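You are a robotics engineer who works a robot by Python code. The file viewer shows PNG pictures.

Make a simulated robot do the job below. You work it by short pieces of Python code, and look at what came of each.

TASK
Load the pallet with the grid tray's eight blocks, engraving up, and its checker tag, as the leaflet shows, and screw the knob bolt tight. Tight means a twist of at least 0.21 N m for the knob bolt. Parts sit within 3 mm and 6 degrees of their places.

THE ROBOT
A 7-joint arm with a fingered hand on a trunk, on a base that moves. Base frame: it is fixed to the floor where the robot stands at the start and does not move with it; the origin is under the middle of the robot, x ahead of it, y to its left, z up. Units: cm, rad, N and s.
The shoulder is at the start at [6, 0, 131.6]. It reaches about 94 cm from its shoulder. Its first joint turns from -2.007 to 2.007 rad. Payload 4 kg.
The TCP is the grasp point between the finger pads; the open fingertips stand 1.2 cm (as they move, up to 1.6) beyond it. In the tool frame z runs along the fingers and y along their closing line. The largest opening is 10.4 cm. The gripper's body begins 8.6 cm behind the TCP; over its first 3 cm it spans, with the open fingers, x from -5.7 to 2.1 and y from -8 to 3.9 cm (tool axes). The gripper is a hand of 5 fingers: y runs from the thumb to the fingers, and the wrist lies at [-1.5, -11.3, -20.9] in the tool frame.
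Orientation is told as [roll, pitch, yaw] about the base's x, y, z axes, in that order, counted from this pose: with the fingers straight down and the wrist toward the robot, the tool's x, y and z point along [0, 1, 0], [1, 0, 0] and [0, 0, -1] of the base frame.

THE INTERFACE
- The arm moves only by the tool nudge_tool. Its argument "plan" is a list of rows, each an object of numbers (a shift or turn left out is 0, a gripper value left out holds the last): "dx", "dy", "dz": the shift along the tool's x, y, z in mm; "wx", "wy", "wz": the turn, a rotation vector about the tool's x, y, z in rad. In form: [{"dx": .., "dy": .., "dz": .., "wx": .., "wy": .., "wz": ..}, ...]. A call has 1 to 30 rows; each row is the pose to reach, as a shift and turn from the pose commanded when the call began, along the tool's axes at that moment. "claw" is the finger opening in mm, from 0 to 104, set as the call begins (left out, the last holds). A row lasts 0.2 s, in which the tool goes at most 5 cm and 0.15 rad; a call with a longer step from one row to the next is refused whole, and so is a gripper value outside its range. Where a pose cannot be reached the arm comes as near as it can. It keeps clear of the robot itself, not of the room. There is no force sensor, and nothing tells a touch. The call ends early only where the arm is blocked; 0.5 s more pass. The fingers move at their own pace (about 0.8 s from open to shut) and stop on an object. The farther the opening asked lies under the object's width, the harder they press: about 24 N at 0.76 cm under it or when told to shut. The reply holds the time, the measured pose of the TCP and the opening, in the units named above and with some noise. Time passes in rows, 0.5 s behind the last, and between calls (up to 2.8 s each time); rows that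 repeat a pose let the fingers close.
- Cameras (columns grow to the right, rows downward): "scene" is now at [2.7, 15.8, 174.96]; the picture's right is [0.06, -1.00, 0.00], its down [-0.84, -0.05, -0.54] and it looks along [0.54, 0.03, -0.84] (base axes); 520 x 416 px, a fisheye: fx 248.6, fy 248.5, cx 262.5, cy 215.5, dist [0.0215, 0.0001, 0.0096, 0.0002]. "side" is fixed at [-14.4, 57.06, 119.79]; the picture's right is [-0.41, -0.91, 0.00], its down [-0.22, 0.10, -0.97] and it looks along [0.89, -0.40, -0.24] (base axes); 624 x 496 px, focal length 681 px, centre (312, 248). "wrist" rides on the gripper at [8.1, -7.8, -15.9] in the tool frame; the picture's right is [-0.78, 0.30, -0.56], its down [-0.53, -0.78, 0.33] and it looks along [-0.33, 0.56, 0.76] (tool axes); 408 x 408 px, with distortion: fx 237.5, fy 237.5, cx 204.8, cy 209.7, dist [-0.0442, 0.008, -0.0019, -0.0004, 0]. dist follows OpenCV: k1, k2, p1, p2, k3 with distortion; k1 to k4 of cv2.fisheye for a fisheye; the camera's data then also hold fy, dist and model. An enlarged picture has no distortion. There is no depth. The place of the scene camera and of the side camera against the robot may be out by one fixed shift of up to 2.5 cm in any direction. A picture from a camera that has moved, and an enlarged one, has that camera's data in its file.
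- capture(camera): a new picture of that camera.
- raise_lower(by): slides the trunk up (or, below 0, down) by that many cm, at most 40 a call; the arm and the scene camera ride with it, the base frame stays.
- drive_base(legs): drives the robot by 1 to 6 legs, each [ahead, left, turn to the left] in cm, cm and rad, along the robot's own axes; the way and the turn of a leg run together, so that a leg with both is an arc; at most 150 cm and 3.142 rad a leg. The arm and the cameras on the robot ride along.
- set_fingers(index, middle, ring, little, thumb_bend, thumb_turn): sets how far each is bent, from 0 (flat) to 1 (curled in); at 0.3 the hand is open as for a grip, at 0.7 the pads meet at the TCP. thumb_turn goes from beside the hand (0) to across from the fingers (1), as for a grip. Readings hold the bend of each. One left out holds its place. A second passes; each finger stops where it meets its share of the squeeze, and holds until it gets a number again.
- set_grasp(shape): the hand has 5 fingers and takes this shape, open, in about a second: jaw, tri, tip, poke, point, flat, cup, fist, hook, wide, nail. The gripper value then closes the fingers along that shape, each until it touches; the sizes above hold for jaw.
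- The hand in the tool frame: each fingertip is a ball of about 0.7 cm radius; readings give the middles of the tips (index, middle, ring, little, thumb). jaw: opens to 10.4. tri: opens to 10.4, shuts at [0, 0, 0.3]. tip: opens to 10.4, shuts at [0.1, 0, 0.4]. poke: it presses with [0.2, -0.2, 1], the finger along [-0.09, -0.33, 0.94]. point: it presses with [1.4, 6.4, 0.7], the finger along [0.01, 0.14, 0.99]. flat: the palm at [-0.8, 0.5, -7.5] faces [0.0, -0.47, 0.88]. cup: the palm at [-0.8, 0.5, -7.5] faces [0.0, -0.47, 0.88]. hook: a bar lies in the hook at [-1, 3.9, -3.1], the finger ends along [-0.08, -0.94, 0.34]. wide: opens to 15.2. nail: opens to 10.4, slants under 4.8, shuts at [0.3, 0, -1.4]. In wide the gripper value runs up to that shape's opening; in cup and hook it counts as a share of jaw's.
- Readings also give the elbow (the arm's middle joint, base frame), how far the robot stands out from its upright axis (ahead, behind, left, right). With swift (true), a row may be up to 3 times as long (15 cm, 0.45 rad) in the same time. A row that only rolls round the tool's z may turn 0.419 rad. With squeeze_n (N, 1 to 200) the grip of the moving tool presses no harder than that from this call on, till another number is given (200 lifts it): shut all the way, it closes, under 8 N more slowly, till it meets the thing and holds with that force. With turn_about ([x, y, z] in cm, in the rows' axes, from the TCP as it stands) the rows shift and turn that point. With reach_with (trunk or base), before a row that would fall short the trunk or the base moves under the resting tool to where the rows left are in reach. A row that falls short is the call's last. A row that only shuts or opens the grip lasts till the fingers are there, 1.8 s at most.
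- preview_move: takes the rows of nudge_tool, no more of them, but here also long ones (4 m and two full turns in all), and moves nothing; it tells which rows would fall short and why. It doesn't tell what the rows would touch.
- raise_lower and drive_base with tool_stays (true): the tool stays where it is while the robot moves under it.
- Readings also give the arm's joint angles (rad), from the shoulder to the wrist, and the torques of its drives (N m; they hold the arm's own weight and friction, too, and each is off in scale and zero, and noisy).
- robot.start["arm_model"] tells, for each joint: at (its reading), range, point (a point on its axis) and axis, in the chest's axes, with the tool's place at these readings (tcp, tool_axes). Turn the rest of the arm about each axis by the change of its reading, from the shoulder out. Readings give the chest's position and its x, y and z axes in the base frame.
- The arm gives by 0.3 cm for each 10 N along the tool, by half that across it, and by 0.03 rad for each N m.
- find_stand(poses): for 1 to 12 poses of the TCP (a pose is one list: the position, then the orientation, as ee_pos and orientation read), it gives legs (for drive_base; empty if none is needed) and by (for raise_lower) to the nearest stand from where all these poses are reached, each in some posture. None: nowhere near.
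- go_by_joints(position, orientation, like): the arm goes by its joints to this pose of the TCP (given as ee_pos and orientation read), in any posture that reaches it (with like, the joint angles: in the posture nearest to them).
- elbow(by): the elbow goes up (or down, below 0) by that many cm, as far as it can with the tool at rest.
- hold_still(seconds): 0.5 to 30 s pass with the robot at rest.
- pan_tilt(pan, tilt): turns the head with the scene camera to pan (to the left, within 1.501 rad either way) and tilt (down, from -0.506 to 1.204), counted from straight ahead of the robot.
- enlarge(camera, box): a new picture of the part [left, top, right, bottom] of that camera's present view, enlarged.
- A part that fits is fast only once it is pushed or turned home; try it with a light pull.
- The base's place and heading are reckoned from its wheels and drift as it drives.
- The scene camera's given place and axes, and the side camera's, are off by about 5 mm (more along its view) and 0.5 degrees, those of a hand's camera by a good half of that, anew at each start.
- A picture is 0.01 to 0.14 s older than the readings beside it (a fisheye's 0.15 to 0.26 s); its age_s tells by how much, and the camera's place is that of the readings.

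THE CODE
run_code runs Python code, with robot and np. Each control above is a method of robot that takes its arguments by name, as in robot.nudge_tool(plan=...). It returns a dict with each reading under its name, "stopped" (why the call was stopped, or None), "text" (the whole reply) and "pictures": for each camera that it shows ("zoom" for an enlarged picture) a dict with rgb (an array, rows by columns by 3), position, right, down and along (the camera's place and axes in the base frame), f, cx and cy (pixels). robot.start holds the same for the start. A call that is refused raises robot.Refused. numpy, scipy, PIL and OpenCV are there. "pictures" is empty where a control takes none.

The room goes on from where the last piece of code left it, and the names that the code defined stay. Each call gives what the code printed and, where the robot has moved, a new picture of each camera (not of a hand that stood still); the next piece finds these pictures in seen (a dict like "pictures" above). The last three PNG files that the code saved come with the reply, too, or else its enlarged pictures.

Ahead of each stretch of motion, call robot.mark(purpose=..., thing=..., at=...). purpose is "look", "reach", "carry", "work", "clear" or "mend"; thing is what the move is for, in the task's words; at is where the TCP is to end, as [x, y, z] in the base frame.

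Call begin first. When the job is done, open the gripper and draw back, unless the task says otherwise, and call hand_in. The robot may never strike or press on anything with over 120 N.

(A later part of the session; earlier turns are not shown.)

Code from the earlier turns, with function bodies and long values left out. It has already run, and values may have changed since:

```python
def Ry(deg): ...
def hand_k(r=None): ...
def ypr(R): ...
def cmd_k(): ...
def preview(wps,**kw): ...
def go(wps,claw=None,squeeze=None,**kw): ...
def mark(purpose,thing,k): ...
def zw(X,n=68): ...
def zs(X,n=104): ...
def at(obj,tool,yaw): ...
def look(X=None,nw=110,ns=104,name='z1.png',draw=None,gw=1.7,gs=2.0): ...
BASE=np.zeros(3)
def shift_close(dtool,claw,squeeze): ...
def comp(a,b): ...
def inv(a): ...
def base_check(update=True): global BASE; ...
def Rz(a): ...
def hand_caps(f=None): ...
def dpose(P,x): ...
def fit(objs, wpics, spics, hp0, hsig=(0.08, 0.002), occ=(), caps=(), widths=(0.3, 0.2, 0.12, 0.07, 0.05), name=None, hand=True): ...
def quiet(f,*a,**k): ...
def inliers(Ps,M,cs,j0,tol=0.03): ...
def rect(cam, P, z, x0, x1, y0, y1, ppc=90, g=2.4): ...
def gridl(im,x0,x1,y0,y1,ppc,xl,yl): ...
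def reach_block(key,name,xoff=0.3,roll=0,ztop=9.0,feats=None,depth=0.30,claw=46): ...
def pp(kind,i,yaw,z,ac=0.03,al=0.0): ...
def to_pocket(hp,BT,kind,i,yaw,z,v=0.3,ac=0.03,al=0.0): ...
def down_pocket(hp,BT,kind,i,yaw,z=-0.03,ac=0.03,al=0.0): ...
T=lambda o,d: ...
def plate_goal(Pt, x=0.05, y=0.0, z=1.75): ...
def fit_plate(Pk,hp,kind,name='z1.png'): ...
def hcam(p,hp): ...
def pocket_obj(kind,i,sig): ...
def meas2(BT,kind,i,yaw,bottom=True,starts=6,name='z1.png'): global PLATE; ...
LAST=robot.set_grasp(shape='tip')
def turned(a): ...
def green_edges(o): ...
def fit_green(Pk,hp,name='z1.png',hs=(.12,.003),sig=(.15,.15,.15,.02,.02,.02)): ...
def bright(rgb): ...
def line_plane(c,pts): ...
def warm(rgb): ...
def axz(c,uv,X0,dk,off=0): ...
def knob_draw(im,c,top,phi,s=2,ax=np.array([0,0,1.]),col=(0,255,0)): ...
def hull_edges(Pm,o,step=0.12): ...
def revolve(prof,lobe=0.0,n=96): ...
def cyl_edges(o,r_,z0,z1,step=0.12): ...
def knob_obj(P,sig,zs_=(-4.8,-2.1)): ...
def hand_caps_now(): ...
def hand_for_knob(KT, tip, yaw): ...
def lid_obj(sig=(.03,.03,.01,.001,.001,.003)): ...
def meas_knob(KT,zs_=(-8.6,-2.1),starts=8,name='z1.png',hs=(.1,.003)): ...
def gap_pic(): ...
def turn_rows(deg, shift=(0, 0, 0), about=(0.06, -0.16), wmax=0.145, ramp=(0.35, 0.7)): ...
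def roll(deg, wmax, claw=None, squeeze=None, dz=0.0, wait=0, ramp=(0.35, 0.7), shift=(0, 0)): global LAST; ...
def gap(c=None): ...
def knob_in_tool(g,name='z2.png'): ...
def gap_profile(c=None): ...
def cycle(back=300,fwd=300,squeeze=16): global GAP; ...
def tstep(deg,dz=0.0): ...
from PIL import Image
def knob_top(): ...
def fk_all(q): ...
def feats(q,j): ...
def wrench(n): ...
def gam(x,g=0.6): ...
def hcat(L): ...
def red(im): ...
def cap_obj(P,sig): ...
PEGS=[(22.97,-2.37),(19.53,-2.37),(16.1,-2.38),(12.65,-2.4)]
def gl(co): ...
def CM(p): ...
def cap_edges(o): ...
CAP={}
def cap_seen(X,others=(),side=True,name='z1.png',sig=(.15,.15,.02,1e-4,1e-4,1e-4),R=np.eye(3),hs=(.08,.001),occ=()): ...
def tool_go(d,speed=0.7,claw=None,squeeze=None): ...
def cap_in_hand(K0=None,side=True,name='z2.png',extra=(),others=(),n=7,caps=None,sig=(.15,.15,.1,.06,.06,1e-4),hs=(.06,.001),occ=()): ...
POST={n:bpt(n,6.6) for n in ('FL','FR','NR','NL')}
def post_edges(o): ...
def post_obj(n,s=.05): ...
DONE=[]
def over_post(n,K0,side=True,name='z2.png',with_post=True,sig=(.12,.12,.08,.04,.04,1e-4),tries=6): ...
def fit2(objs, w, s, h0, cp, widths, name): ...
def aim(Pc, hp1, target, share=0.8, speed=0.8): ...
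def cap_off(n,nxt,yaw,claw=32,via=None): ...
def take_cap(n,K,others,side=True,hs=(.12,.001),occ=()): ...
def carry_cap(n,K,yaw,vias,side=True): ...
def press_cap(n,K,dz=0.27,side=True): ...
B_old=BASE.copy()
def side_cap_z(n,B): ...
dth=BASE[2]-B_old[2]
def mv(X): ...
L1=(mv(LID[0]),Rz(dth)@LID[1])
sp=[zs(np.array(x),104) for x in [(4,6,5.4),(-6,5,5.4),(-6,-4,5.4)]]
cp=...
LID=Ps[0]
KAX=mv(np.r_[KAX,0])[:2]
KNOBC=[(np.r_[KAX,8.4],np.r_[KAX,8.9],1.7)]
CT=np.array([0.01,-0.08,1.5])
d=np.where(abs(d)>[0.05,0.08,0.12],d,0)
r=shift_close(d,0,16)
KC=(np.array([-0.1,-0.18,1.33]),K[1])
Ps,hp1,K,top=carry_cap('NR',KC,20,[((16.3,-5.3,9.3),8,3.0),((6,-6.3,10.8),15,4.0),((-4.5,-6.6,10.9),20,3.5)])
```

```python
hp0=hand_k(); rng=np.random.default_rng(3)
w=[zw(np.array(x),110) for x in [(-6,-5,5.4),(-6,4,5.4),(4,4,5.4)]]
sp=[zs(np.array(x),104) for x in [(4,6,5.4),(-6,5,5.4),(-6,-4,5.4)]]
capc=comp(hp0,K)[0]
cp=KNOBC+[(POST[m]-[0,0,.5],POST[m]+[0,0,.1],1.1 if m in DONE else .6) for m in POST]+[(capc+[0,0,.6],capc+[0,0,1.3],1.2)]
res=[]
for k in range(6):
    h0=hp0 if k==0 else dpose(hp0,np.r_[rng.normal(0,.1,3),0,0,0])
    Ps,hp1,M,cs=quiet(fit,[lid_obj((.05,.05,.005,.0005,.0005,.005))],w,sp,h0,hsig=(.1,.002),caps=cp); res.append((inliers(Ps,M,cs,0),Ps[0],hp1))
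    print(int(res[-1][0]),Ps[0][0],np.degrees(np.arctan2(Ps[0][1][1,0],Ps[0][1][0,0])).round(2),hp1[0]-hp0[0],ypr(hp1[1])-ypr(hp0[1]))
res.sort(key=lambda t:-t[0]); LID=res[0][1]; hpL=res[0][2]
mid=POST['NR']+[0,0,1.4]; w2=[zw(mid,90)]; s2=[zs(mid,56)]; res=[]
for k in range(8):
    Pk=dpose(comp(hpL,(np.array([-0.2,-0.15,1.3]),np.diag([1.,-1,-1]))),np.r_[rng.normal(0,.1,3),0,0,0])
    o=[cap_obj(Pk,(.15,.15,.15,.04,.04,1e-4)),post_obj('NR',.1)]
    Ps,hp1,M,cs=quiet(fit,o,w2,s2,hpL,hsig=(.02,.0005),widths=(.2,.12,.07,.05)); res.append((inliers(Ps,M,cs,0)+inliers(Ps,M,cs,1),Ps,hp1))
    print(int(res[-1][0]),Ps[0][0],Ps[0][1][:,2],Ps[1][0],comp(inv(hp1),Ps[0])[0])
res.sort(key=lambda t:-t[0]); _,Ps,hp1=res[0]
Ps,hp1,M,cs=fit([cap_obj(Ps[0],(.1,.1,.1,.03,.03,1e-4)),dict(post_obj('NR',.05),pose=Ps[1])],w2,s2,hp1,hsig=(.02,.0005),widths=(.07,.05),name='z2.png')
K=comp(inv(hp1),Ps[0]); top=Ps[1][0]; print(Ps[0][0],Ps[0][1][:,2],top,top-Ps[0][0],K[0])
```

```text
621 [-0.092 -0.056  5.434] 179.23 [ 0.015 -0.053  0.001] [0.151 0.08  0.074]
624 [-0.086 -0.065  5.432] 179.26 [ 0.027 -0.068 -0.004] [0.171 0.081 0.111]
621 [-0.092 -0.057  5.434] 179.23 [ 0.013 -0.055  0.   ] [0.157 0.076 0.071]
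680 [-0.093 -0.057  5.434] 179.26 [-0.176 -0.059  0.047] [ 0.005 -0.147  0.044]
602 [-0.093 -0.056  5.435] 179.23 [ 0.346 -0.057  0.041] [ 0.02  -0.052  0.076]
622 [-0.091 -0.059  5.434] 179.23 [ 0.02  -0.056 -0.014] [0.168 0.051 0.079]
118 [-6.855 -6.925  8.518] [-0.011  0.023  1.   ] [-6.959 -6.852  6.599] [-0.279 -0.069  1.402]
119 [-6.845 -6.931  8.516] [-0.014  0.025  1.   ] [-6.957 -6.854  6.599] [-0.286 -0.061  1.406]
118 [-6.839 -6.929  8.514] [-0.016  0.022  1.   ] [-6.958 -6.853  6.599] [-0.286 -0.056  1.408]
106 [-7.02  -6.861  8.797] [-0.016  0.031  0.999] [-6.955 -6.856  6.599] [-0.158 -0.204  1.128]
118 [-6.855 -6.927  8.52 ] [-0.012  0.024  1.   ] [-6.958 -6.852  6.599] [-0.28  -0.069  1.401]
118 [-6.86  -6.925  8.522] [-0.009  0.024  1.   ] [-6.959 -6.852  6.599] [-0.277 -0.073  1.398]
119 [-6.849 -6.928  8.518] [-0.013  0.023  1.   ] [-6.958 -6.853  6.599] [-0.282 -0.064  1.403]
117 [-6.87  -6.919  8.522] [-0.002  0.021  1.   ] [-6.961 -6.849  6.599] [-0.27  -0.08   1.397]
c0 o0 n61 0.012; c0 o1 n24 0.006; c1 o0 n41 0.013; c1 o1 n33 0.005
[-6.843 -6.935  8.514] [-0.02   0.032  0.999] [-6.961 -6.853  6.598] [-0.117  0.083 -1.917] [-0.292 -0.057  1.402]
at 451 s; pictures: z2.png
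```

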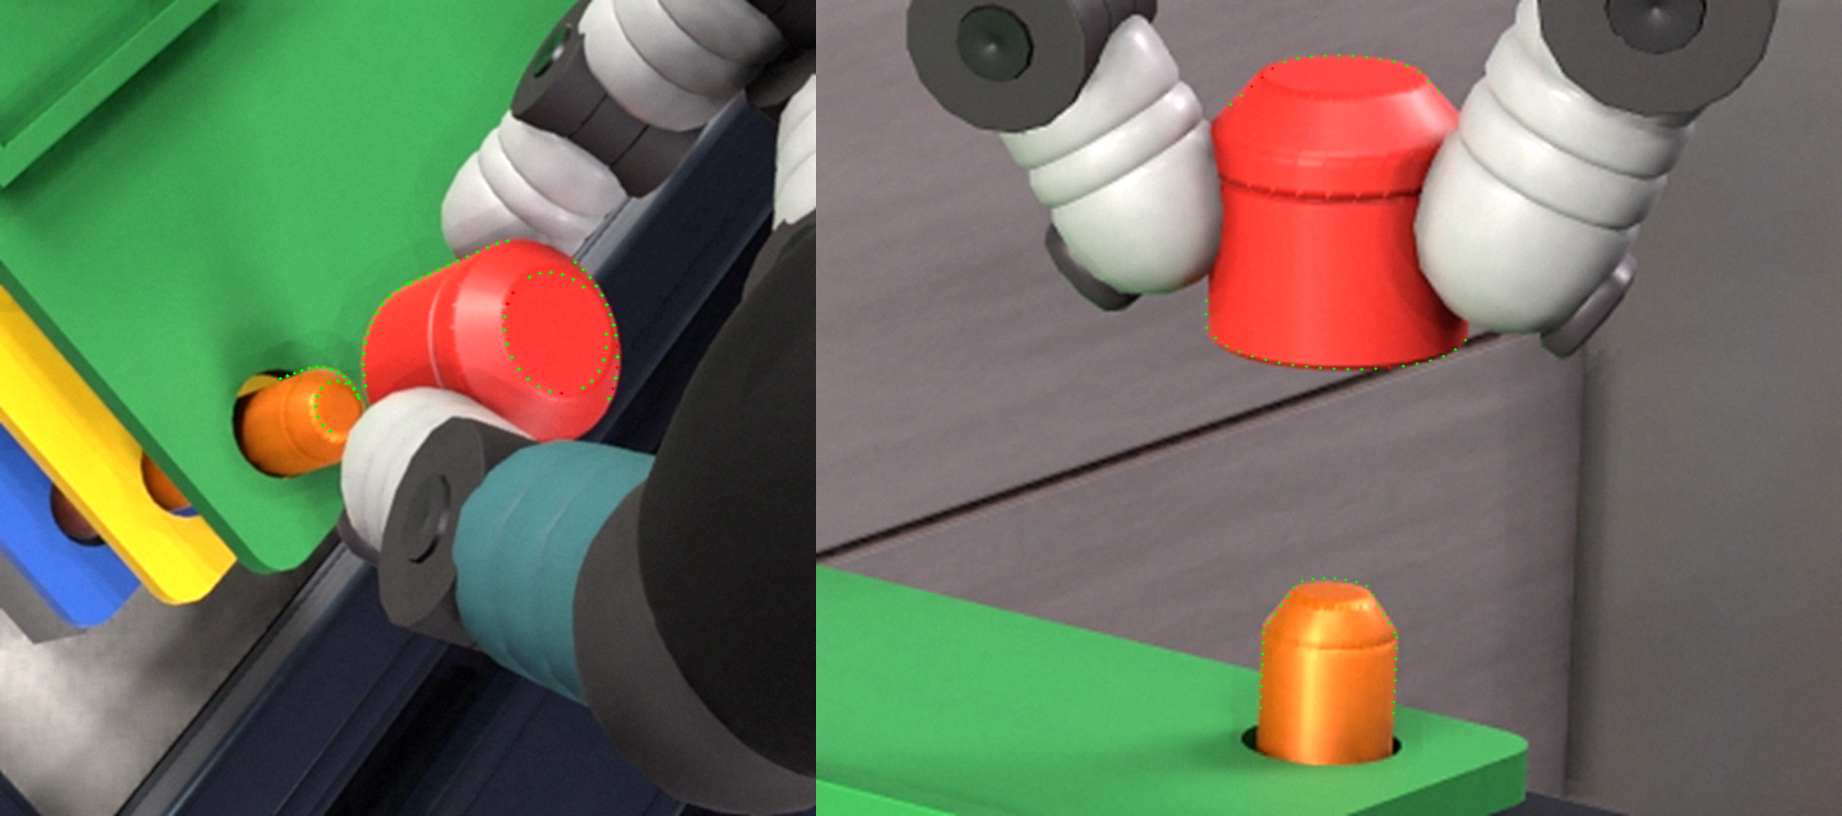

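```python
POST['NR']=top.copy()
def over_post(n,K0,hc=(0,0,0),side=True,name='z2.png',with_post=True,sig=(.12,.12,.08,.04,.04,1e-4),tries=8):
    hr=hand_k(); hp0=(hr[0]+hc,hr[1]); P0=comp(hp0,K0); rng=np.random.default_rng(2); mid=(P0[0]+POST[n])/2
    cen=np.r_[POST[n][:2]*0.5,5.44]
    w=[zw(mid+[0,0,.4],90),zw(cen,200)]; s=[zs(mid+[0,0,.4],56)] if side else []; res=[]
    cp=KNOBC+[(POST[m]-[0,0,.5],POST[m]+[0,0,.1],1.05 if m in DONE else .6) for m in POST if m!=n]
    def objs(Pc):
        o=[cap_obj(Pc,sig),lid_obj((.01,.01,.005,.0005,.0005,.001))]
        if with_post: o.append(post_obj(n))
        return o
    for k in range(tries):
        h0=hp0 if k==0 else dpose(hp0,np.r_[rng.normal(0,.12,2),rng.normal(0,.06),0,0,0]); Pk=comp(h0,K0)
        Ps,hp1,M,cs=quiet(fit2,objs(Pk),w,s,h0,cp,(.25,.15,.1,.06,.05),None); res.append((sum(inliers(Ps,M,cs,j) for j in range(len(Ps))),Ps,hp1))
    res.sort(key=lambda t:-t[0]); _,Ps,hp1=res[0]
    Ps,hp1,M,cs=fit2(objs(Ps[0]),w,s,hp1,cp,(.08,.05),name)
    K=comp(inv(hp1),Ps[0]); top=Ps[2][0] if with_post else POST[n]
    print('scores',[int(r[0]) for r in res],'\ncap',Ps[0][0],'axis',Ps[0][1][:,2],'in tool',K[0],'axis',K[1][:,2],'hand corr',hp1[0]-hr[0],'\npost',top,'post - cap',top-Ps[0][0]); return Ps,hp1,K,top
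hc=hp1[0]-hand_k()[0]
aim(Ps[0],hp1,top+[0,0,0.12],share=0.6,speed=1.2)
Ps,hp1,K,top=over_post('NR',K,hc=hc,with_post=False,sig=(.1,.08,.05,.02,.02,1e-4),tries=10)
look(POST['NR'],80,48)
```

```text
t 451.7 tcp [-6.888 -6.512  8.042] ypr [ 1.17  0.36 20.22] err [ 0.03  0.11 -0.1 ] w 1.52 stop None q [ 0.67  0.77  0.38  2.22 -0.68 -0.33 -0.1 ]
c0 o0 n58 0.010; c0 o1 n30 0.008; c1 o0 n55 0.012; c1 o1 n165 0.011; c2 o0 n41 0.010; c2 o1 n64 0.004
scores [308, 308, 307, 307, 305, 304, 303, 301, 286, 247] 
cap [-6.929 -6.864  6.63 ] axis [-0.008  0.008  1.   ] in tool [-0.285 -0.05   1.41 ] axis [ 0.028 -0.01  -1.   ] hand corr [-0.076 -0.088  0.003] 
post [-6.961 -6.853  6.598] post - cap [-0.032  0.011 -0.033]
at 452 s; pictures: scene, wrist, side, z1.png
```

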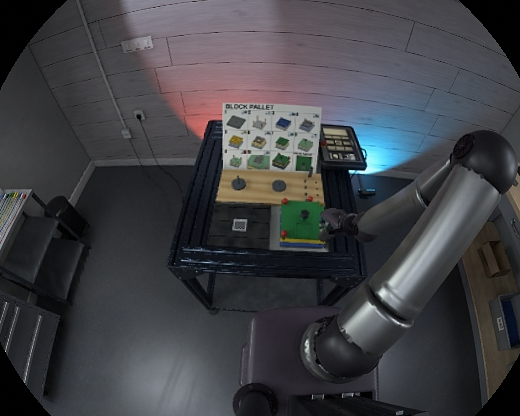

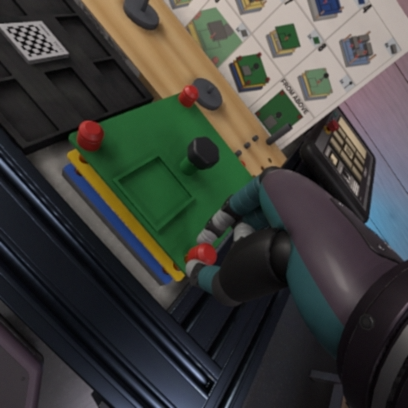

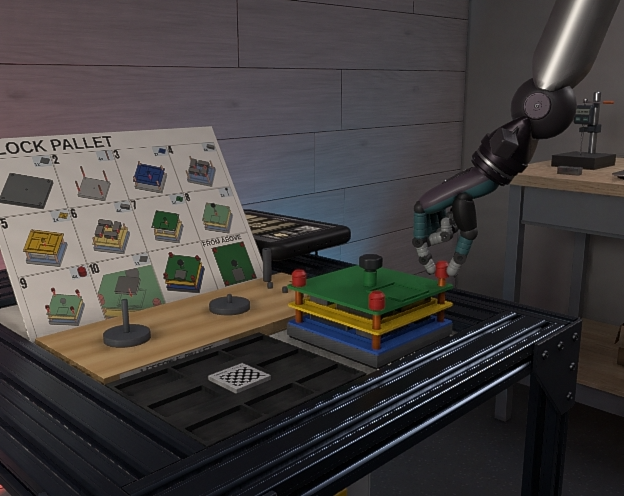

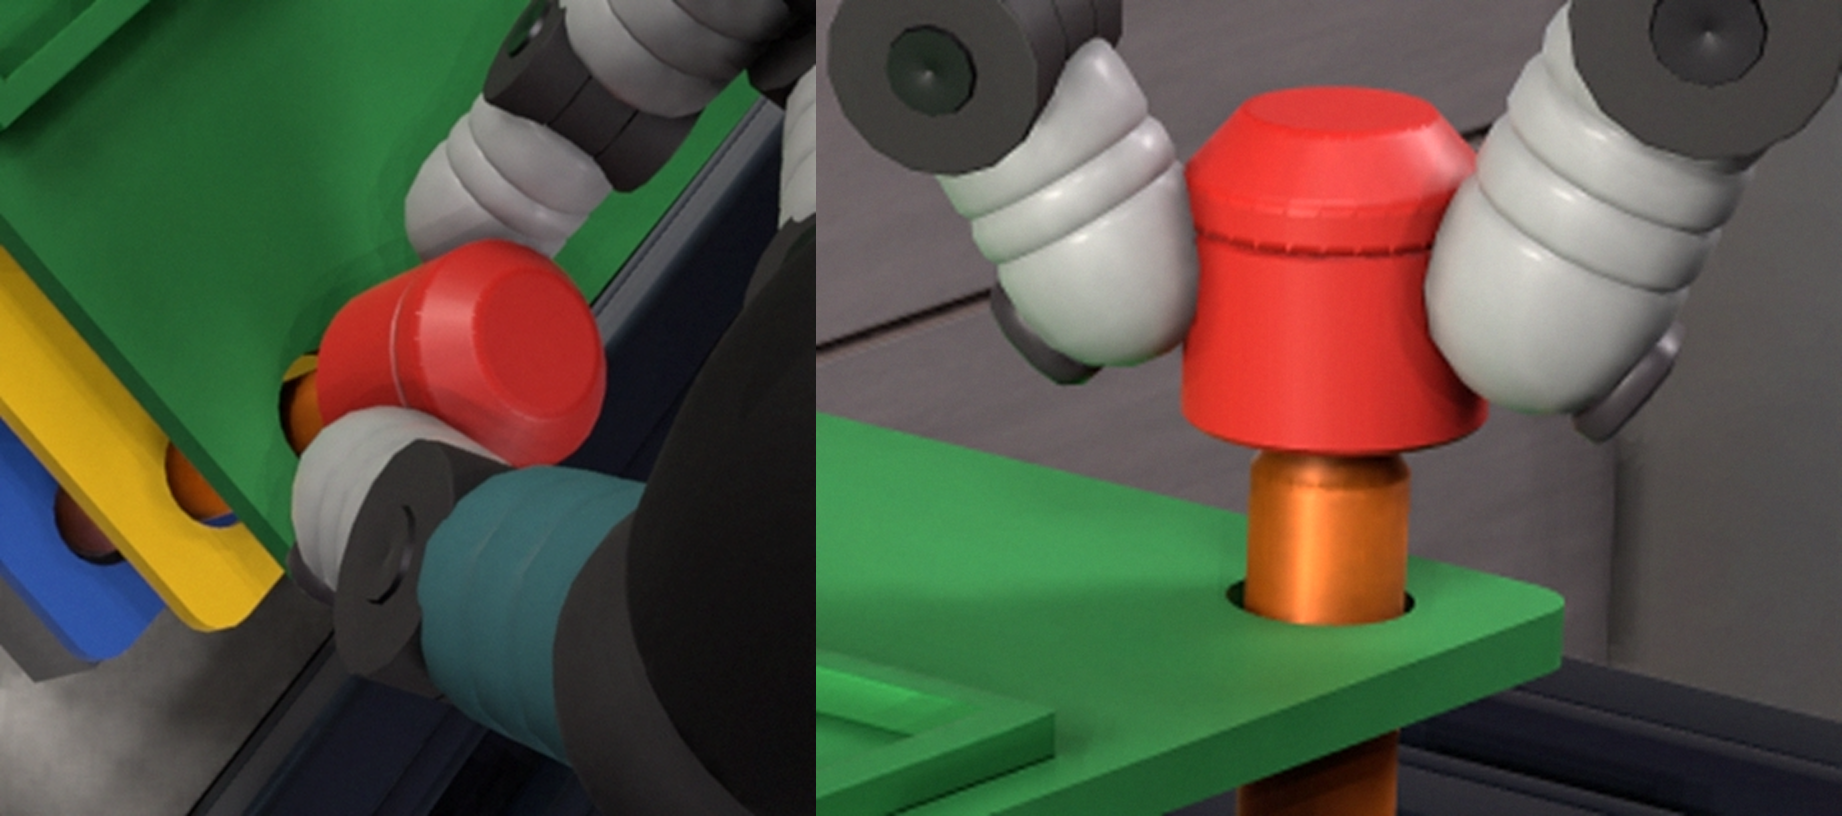

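```python
hc=hp1[0]-hand_k()[0]; d=top-Ps[0][0]; p,R=cmd_k()
go([(p+[d[0],d[1],5.49-Ps[0][0][2]-0.17],None,0.4)],blend=0)
print(LAST['fingertips'],LAST['joint torques'])
Ps,hp1,K,top=over_post('NR',K,hc=hc,with_post=False,sig=(.1,.08,.1,.03,.03,1e-4),tries=6)
look(POST['NR']-[0,0,.3],80,48)
```

```text
t 452.8 tcp [-7.146 -6.458  6.742] ypr [ 1.06  0.24 20.22] err [-0.2   0.15 -0.09] w 1.53 stop None q [ 0.64  0.8   0.34  2.22 -0.66 -0.37 -0.13]
[[0.09, 1.26, 0.45], [-0.75, -0.22, -5.86], [-2.58, -0.36, -6.49], [-3.66, -0.58, -7.03], [0.07, -1.46, 0.33]] [-0.72, -12.92, 1.02, 0.11, -0.06, -0.52, 0.01]
c0 o0 n52 0.010; c0 o1 n33 0.016; c1 o0 n47 0.011; c1 o1 n176 0.011; c2 o0 n38 0.005; c2 o1 n55 0.004
scores [307, 305, 304, 301, 236, 226] 
cap [-7.005 -6.86   5.496] axis [-0.023  0.028  0.999] in tool [-0.361 -0.038  1.299] axis [ 0.051 -0.014 -0.999] hand corr [ 0.063 -0.07   0.059] 
post [-6.961 -6.853  6.598] post - cap [0.044 0.008 1.101]
at 453 s; pictures: scene, wrist, side, z1.png
```

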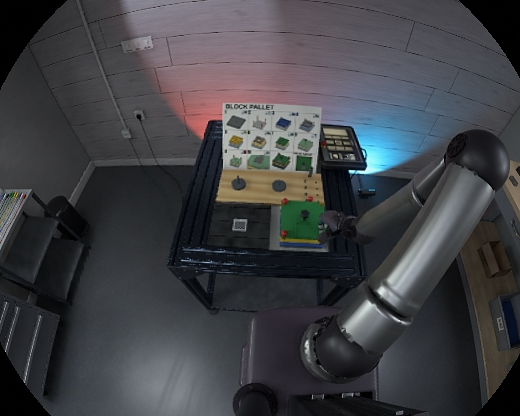

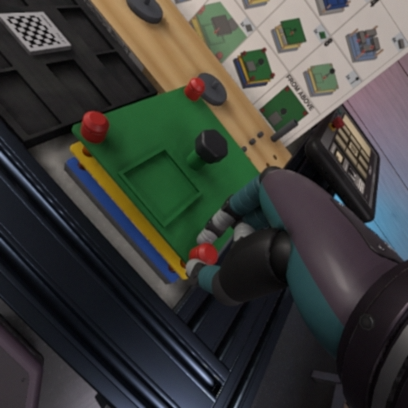

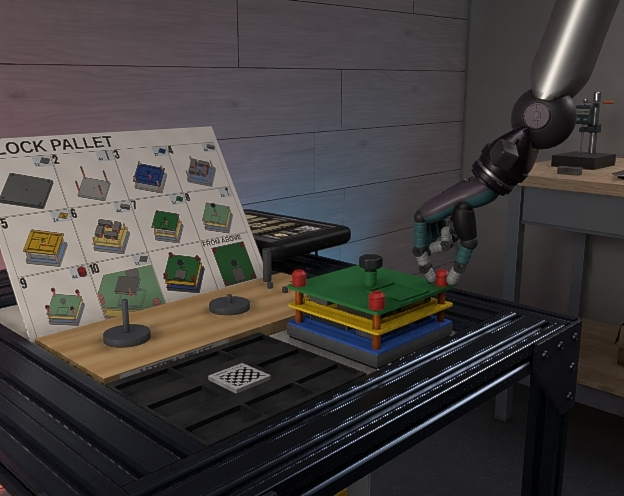

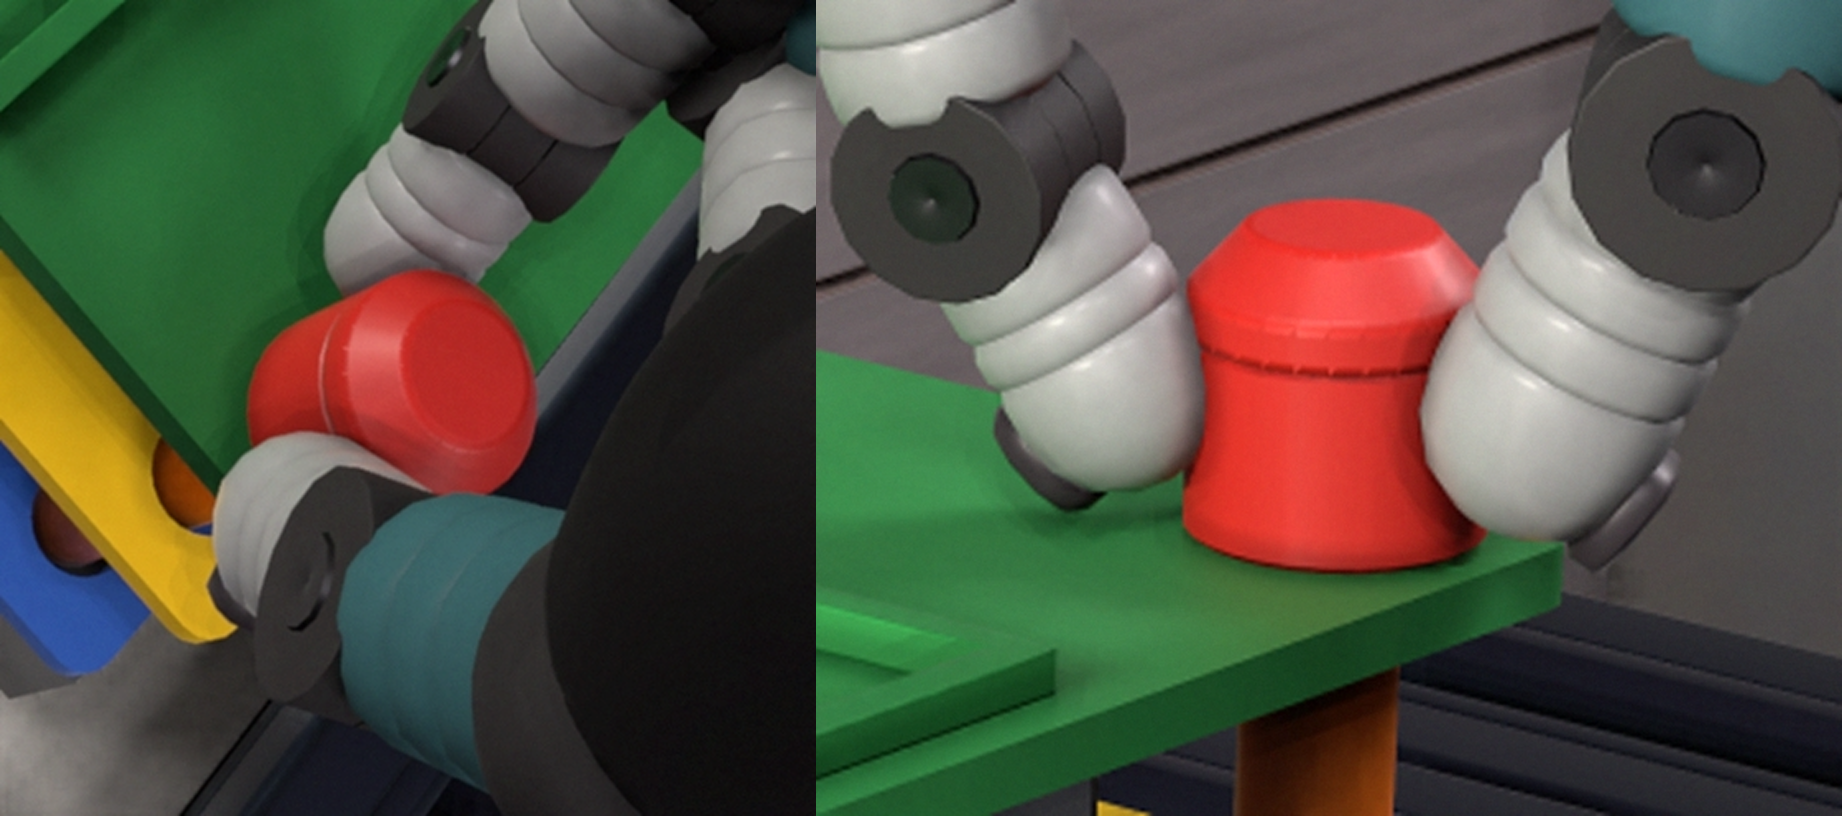

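```python
E_=lid_obj()['edges'](np.array([0,0,50.]))[0]; HL=abs(E_[:,:2]).max(); print('lid half',HL)
f32=[[0.05,2.3,0.44],[-0.95,-0.39,-4.8],[-2.5,-.7,-5.6],[-3.6,-.8,-6.2],[0.07,-2.48,0.36]]
def clear(yaw,g,f):
    out={}
    for i,(a,b,r_) in enumerate(hand_caps(f)):
        Pt=g+(a+np.outer(np.linspace(0,1,12),b-a))@Ry(yaw).T
        for dz in np.arange(0,7,0.5):
            Q=Pt+[0,0,dz]; L=(Q-LID[0])@LID[1]; dd=np.maximum(abs(L-[0,0,-3.5])-[HL,HL,3.5],0)
            out['lid']=min(out.get('lid',(9,)),(round(float(np.linalg.norm(dd,axis=1).min()-r_),2),i))
            dd=np.c_[np.maximum(np.linalg.norm(Q[:,:2]-POST['FR'][:2],axis=1)-.48,0),np.maximum(Q[:,2]-6.6,0)]
            out['post']=min(out.get('post',(9,)),(round(float(np.linalg.norm(dd,axis=1).min()-r_),2),i))
    for ff in (f,[[0.08,1.2,0.4],0,0,0,[0.0,-1.5,0.3]]):
        for j,rr in ((0,.7),(4,.8)):
            q=g+Ry(yaw)@np.array(ff[j]); 
            for pg in PEGS[2:]:
                dd=np.hypot(max(np.linalg.norm(q[:2]-pg)-.5,0),max(q[2]-0.6,0))-rr; out['peg']=min(out.get('peg',(9,)),(round(float(dd),2),j))
    return out
for y in (20,30,35,40,45,50,55,60): print(y,clear(y,at(CAP['c4'],CT,y),f32))
```

```text
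lid half 8.01
20 {'lid': (0.36, 4), 'post': (1.17, 5), 'peg': (0.03, 0)}
30 {'lid': (0.61, 4), 'post': (1.14, 5), 'peg': (0.0, 0)}
35 {'lid': (0.78, 4), 'post': (1.21, 5), 'peg': (0.06, 0)}
40 {'lid': (0.97, 4), 'post': (1.32, 5), 'peg': (0.17, 0)}
45 {'lid': (1.17, 4), 'post': (1.48, 5), 'peg': (0.16, 0)}
50 {'lid': (1.4, 4), 'post': (1.67, 5), 'peg': (0.05, 0)}
55 {'lid': (1.61, 5), 'post': (1.89, 5), 'peg': (-0.06, 0)}
60 {'lid': (1.83, 5), 'post': (2.14, 5), 'peg': (-0.16, 0)}
at 453 s; pictures: none, as the robot has not moved
```

```python
cap_off('NR',None,None,claw=30)
g4=at(CAP['c4'],CT,42); mark('reach','red cap',g4)
p,R=cmd_k()
Wp=[(p+[1.5,0,1.0],22,2.5),(g4+[-1.5,-0.5,9.3],42,3.8),(g4+[0,0,7.0],42,2.5),(g4+[0,0,1.5],42,1.8)]
preview(Wp,blend=1.2); go(Wp,blend=1.2)
P,hp1,K=cap_seen(CAP['c4'],[],side=False,sig=(.03,.03,.01,1e-4,1e-4,1e-4),hs=(.12,.001))
look(CAP['c4']+[-1,0,4],170,104,'z2.png')
```

```text
t 454.8 tcp [-7.012 -6.476  9.542] ypr [ 1.06  0.36 20.22] err [-0.06  0.13 -0.09] w 3.35 stop None q [ 0.71  0.72  0.42  2.24 -0.7  -0.29 -0.07]
11 rows every row is in reach
fingertips at the last pose, as now bent (base frame): [[77.8, 16.6, 88.9], [77.3, 13.9, 93.9], [78.6, 12.8, 94.8], [79.6, 12.2, 95.4], [75.7, 12.6, 89.0]]
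t 457.4 tcp [13.039 -3.672  2.535] ypr [ 0.09 -0.11 41.93] err [ 0.02  0.3  -0.17] w 3.35 stop None q [ 0.78  1.46  1.    1.4  -1.    0.42 -0.48]
c0 o0 n68 0.006
cap [12.947 -4.023 -0.296] axis [-0.  0.  1.] in tool [-0.172 -0.363  2.933] hand corr [0.058 0.024 0.102] [-0.06, 2.18, 0.41] [0.12, -2.3, 0.14]
at 457 s; pictures: scene, wrist, side, z1.png, z2.png
```

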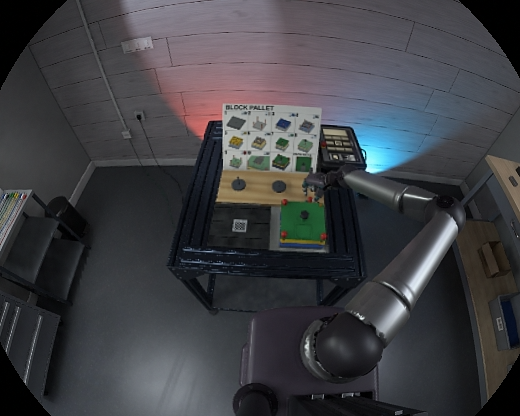

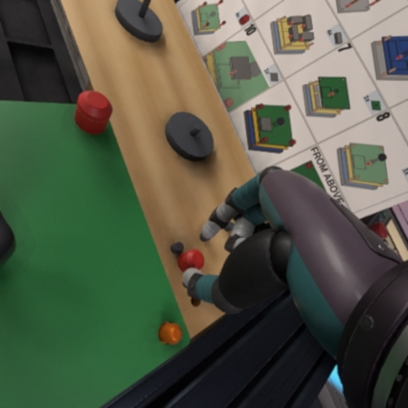

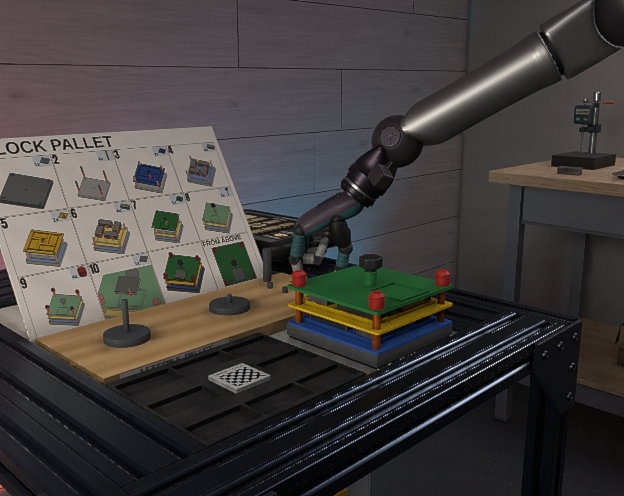

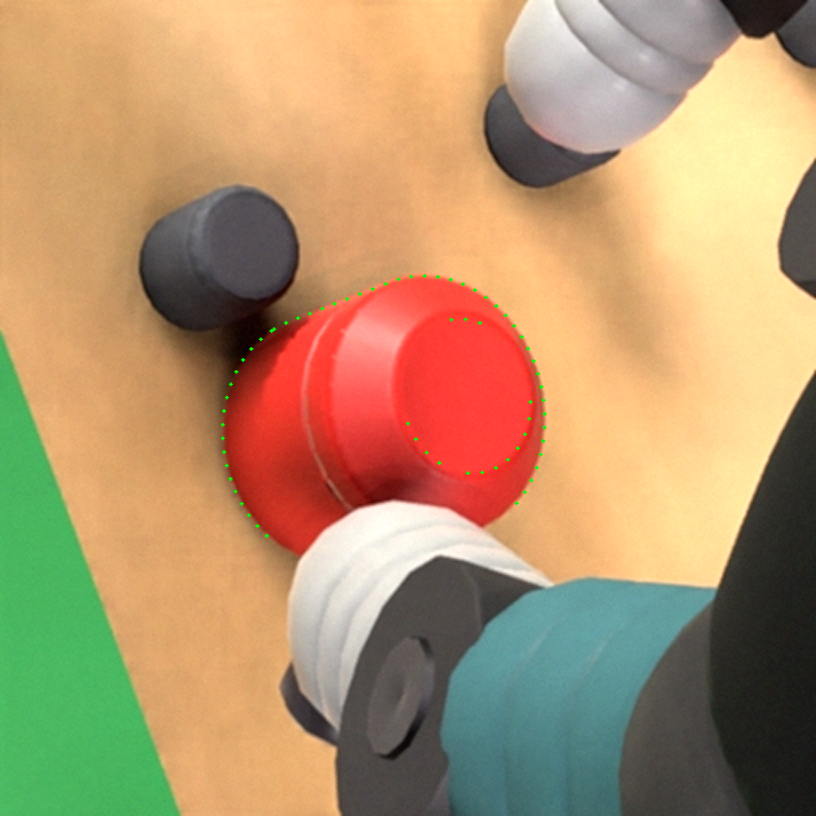

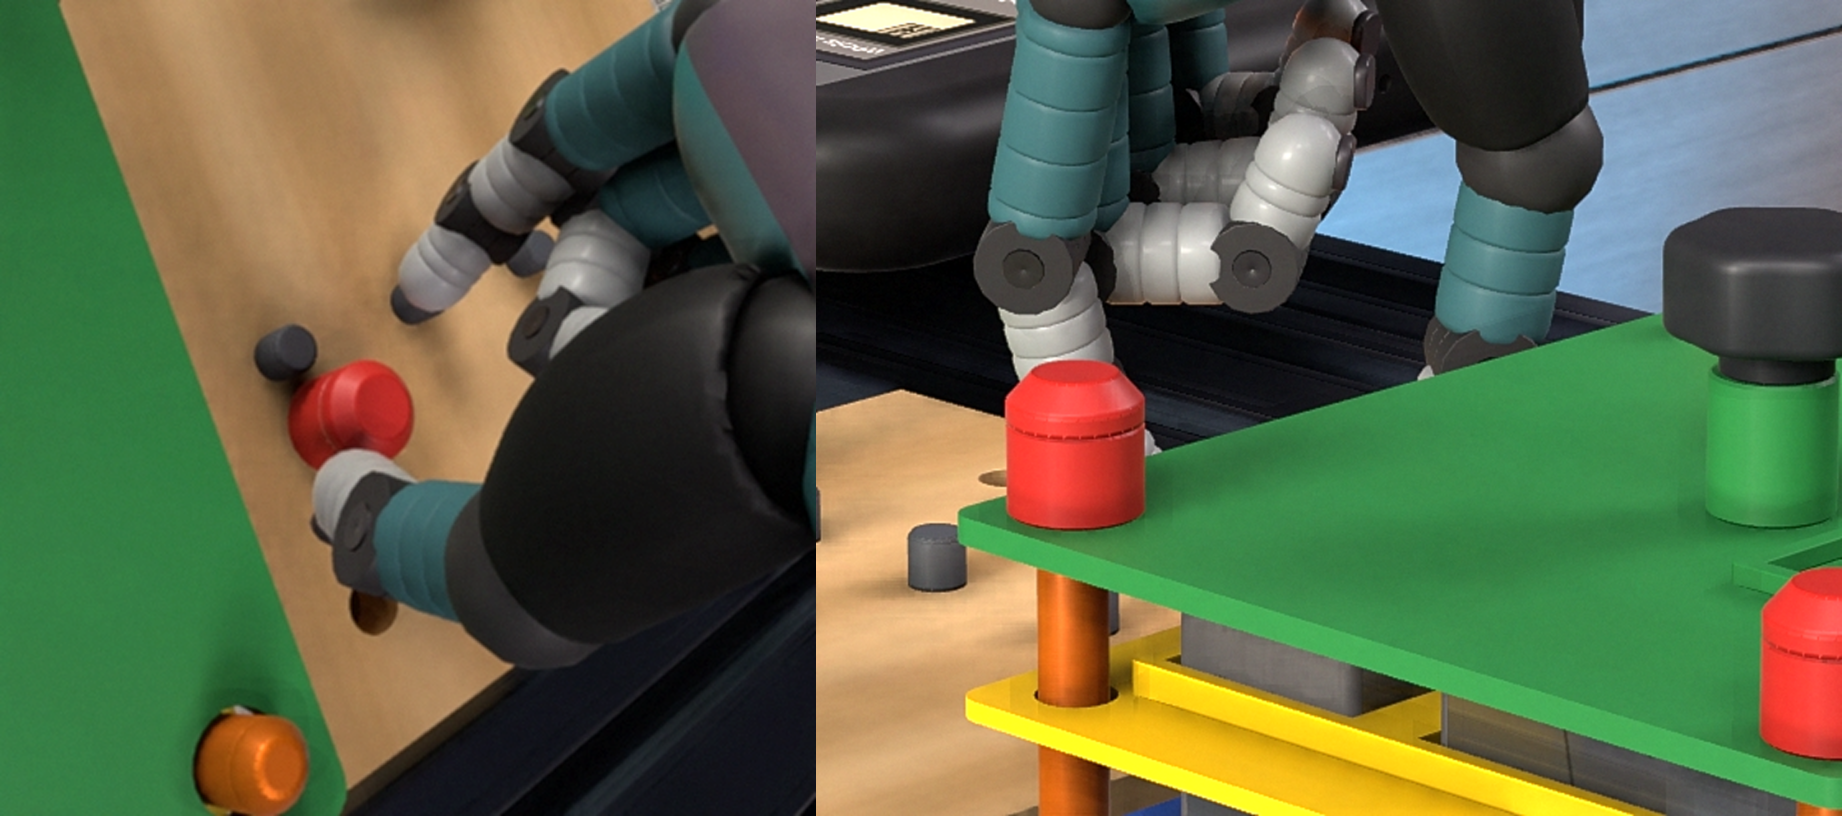

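```python
Kc4=K; hp0=hand_k(); rng=np.random.default_rng(5); res=[]
w=[zw(POST['FR']-[0,0,.5],68),zw(np.array([7,0,5.4]),220),zw(POST['FL'],90)]
cp=KNOBC+[(POST[m]-[0,0,.5],POST[m]+[0,0,.1],1.1) for m in DONE]
for k in range(6):
    h0=hp1 if k==0 else dpose(hp1,np.r_[rng.normal(0,.1,3),0,0,0])
    Ps,h1,M,cs=quiet(fit,[lid_obj((.005,.005,.005,.0005,.0005,.001)),post_obj('FR',.1)],w,[],h0,hsig=(.1,.002),caps=cp); res.append((inliers(Ps,M,cs,0)+inliers(Ps,M,cs,1),Ps,h1))
    print(int(res[-1][0]),Ps[1][0],h1[0]-hp0[0])
res.sort(key=lambda t:-t[0]); POST['FR']=res[0][1][1][0]
CT=np.array([0.03,-0.1,1.5])
d=Kc4[0]-CT; p,R=cmd_k(); go([(p+R@[d[0],d[1],0.35],None,0.6),(p+R@d,None,0.7)],blend=0.2)
P,hp1,K=cap_seen(CAP['c4'],[],side=False,sig=(.03,.03,.01,1e-4,1e-4,1e-4),hs=(.12,.001))
d=K[0]-CT; print('d',d); assert abs(d).max()<0.35
d=np.where(abs(d)>[0.05,0.08,0.12],d,0); r=shift_close(d,0,16); assert 1.1<r['width']<2.2
Ps,hp1,K=cap_in_hand(K0=(CT+[-.05,-.06,-.1],np.diag([1.,-1,-1])),side=False,hs=(.01,.001),n=8,sig=(.2,.2,.04,.03,.03,1e-4))
```

```text
121 [ 6.665 -6.812  6.6  ] [ 0.059 -0.089  0.04 ]
121 [ 6.662 -6.822  6.6  ] [ 0.056 -0.102  0.04 ]
104 [ 6.626 -6.793  6.6  ] [ 0.014 -0.03   0.137]
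116 [ 6.66  -6.809  6.6  ] [ 0.004 -0.052  0.152]
119 [ 6.669 -6.794  6.6  ] [ 0.085 -0.086 -0.009]
97 [ 6.59  -6.785  6.6  ] [-0.007  0.072  0.179]
t 458.4 tcp [13.047 -4.016  1.234] ypr [ 0.09 -0.11 41.93] err [ 0.09  0.28 -0.04] w 3.35 stop None q [ 0.79  1.48  0.99  1.38 -1.    0.41 -0.5 ]
c0 o0 n72 0.009
cap [12.954 -4.021 -0.296] axis [-0.  0.  1.] in tool [ 0.032 -0.024  1.597] hand corr [-0.057 -0.009  0.067] [-0.06, 2.18, 0.41] [0.12, -2.3, 0.14]
d [0.002 0.076 0.097]
t 460.5 tcp [13.032 -4.     1.234] ypr [ 0.09 -0.11 41.93] err [ 0.08  0.3  -0.04] w 1.49 stop None q [ 0.79  1.48  0.99  1.38 -1.    0.41 -0.5 ]
[[0.13, 1.4, 0.43], [-0.77, -0.38, -5.53], [-2.54, -0.69, -6.32], [-3.6, -0.93, -6.86], [0.11, -1.54, 0.14]]
c0 o0 n67 0.010
scores [49, 49, 49, 49, 49, 49, 49, 48] cap [12.883 -4.066 -0.196] axis [-0.034  0.009  0.999] in tool [ 0.055 -0.155  1.431] axis [ 0.027 -0.019 -0.999] hand corr [ 0.    -0.     0.001]
at 460 s; pictures: scene, wrist, side, z1.png, z2.png
```

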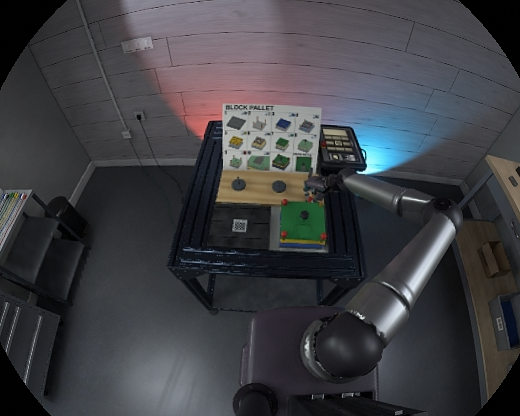

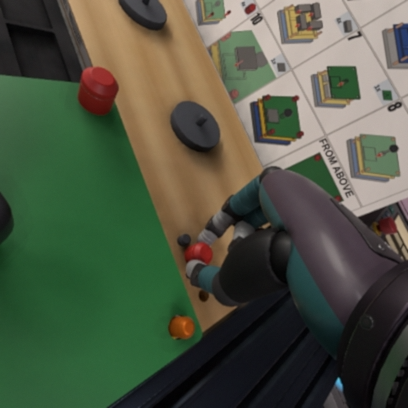

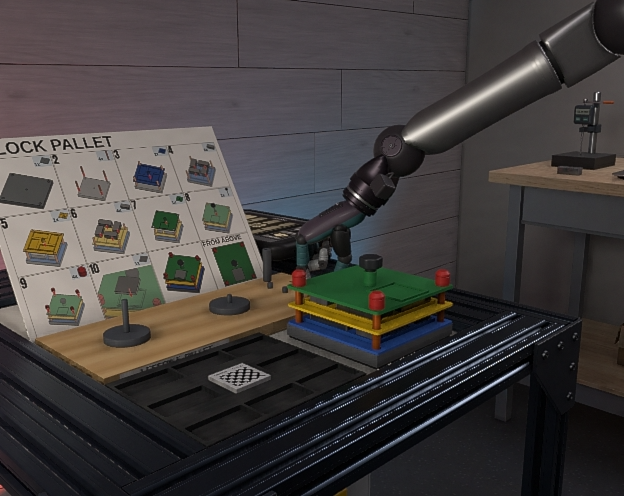

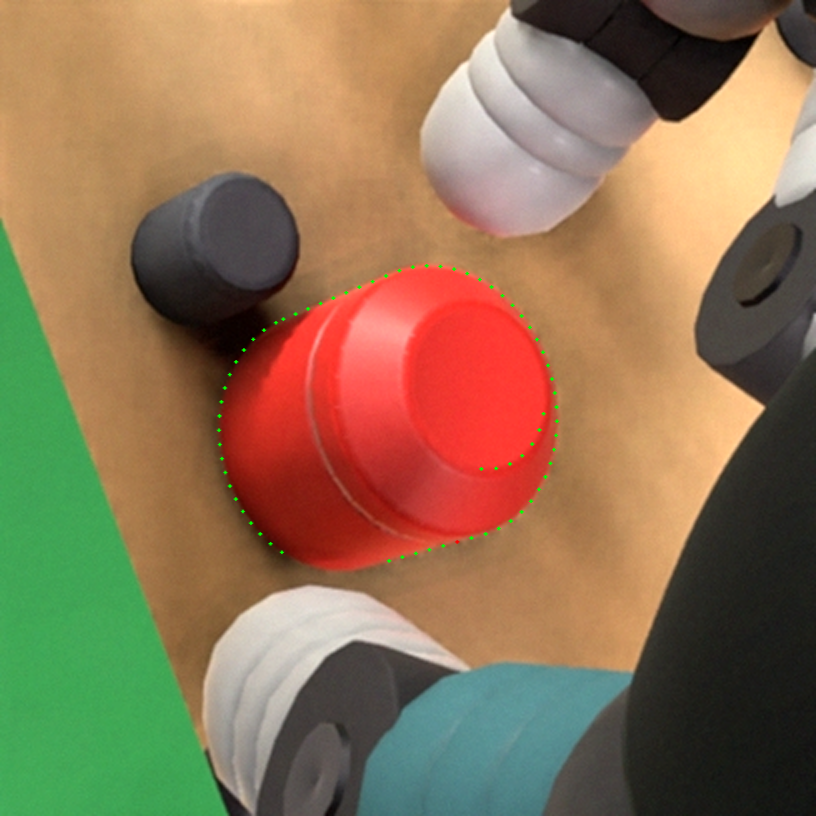

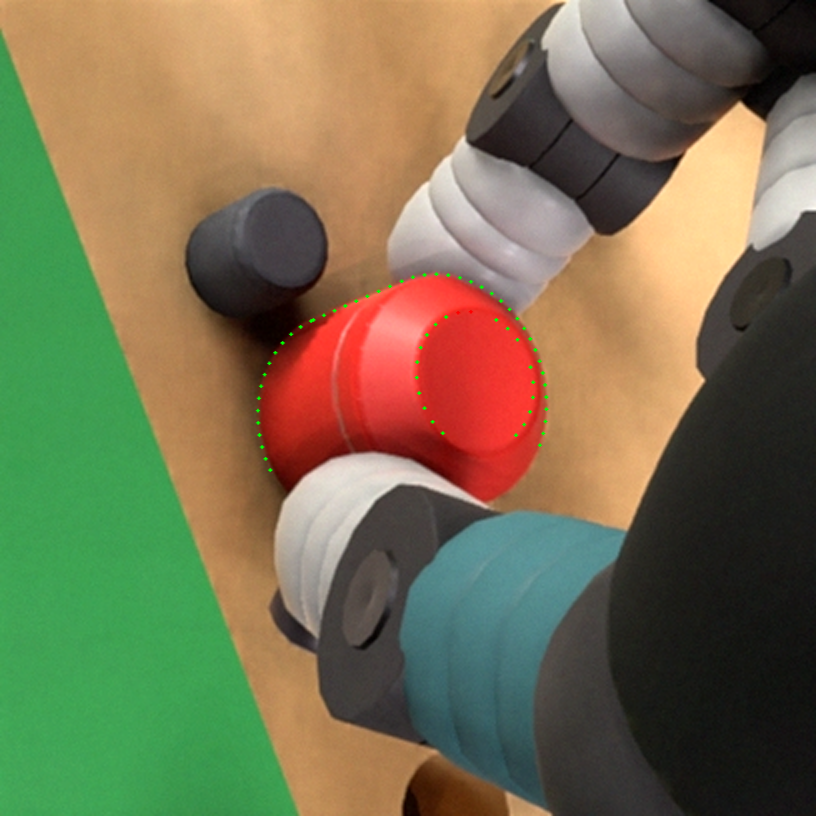

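```python
KC=(np.array([0.03,-0.15,1.45]),np.diag([1.,-1,-1]))
tg=at(POST['FR'],KC[0],42); mark('carry','red cap',tg-[0,0,1.16]); p,R=cmd_k()
Wp=[(p+[0,0,2.2],None,1.2),(p+[-0.2,0,9.2],None,2.8),(tg+[0,0,2.0],42,2.0)]
preview(Wp,blend=1.5); go(Wp,blend=1.5)
Ps,hp1,K,top=over_post('FR',KC,sig=(.15,.15,.12,.05,.05,1e-4),tries=12)
from shutil import copyfile
Image.open('z2.png').save('g.png')
```

```text
9 rows every row is in reach
fingertips at the last pose, as now bent (base frame): [[72.4, 11.0, 96.2], [72.4, 9.0, 102.1], [73.8, 8.0, 102.9], [74.7, 7.4, 103.4], [71.1, 8.4, 96.4]]
t 462.8 tcp [ 6.885 -6.517  9.946] ypr [ 0.09 -0.22 41.93] err [ 0.09  0.21 -0.1 ] w 1.52 stop None q [ 1.    1.25  1.07  1.67 -0.96  0.44 -0.46]
c0 o0 n60 0.012; c0 o1 n34 0.005; c0 o2 n17 0.012; c1 o0 n53 0.010; c1 o1 n132 0.007; c1 o2 n25 0.038; c2 o0 n44 0.004; c2 o1 n26 0.001
scores [319, 317, 315, 286, 262, 262, 250, 249, 246, 241, 226, 203] 
cap [ 6.942 -6.843  8.378] axis [-0.032  0.019  0.999] in tool [-0.082 -0.013  1.685] axis [ 0.033 -0.007 -0.999] hand corr [ 0.004 -0.258  0.117] 
post [ 6.656 -6.868  6.6  ] post - cap [-0.286 -0.025 -1.778]
at 463 s; pictures: scene, wrist, side
```

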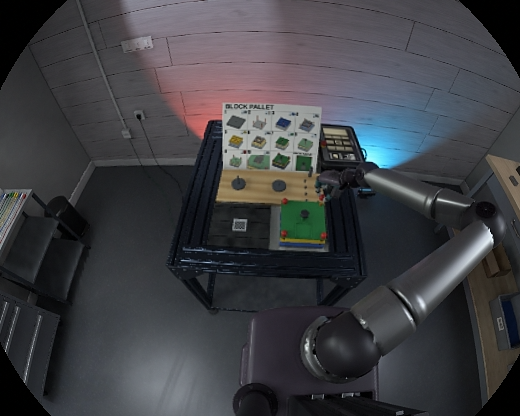

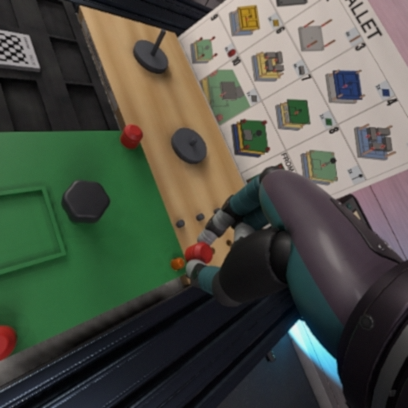

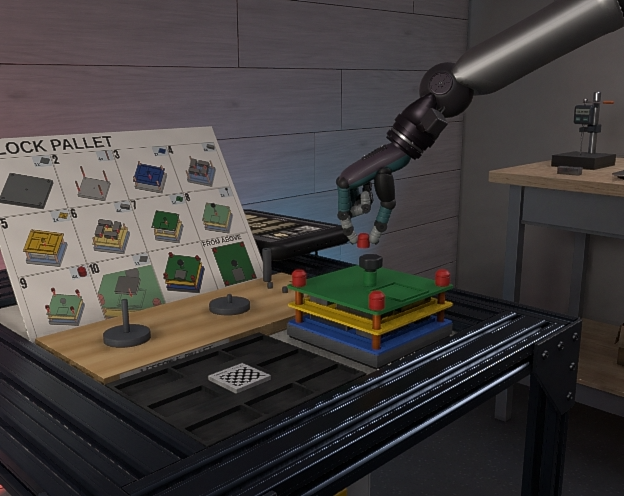

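```python
im=np.array(Image.open('z2.png')); print(im.shape)
Image.fromarray(np.hstack([im[:,:816],im[:,1632:]])).save('g1.png'); Image.fromarray(im[:,816:1632]).save('g2.png'); print(LAST['fingertips'])
```

```text
(816, 2658, 3)
[[0.13, 1.4, 0.43], [-0.79, -0.31, -5.88], [-2.52, -0.46, -6.59], [-3.68, -0.5, -7.15], [0.11, -1.54, 0.14]]
at 463 s; pictures: g1.png, g2.png
```

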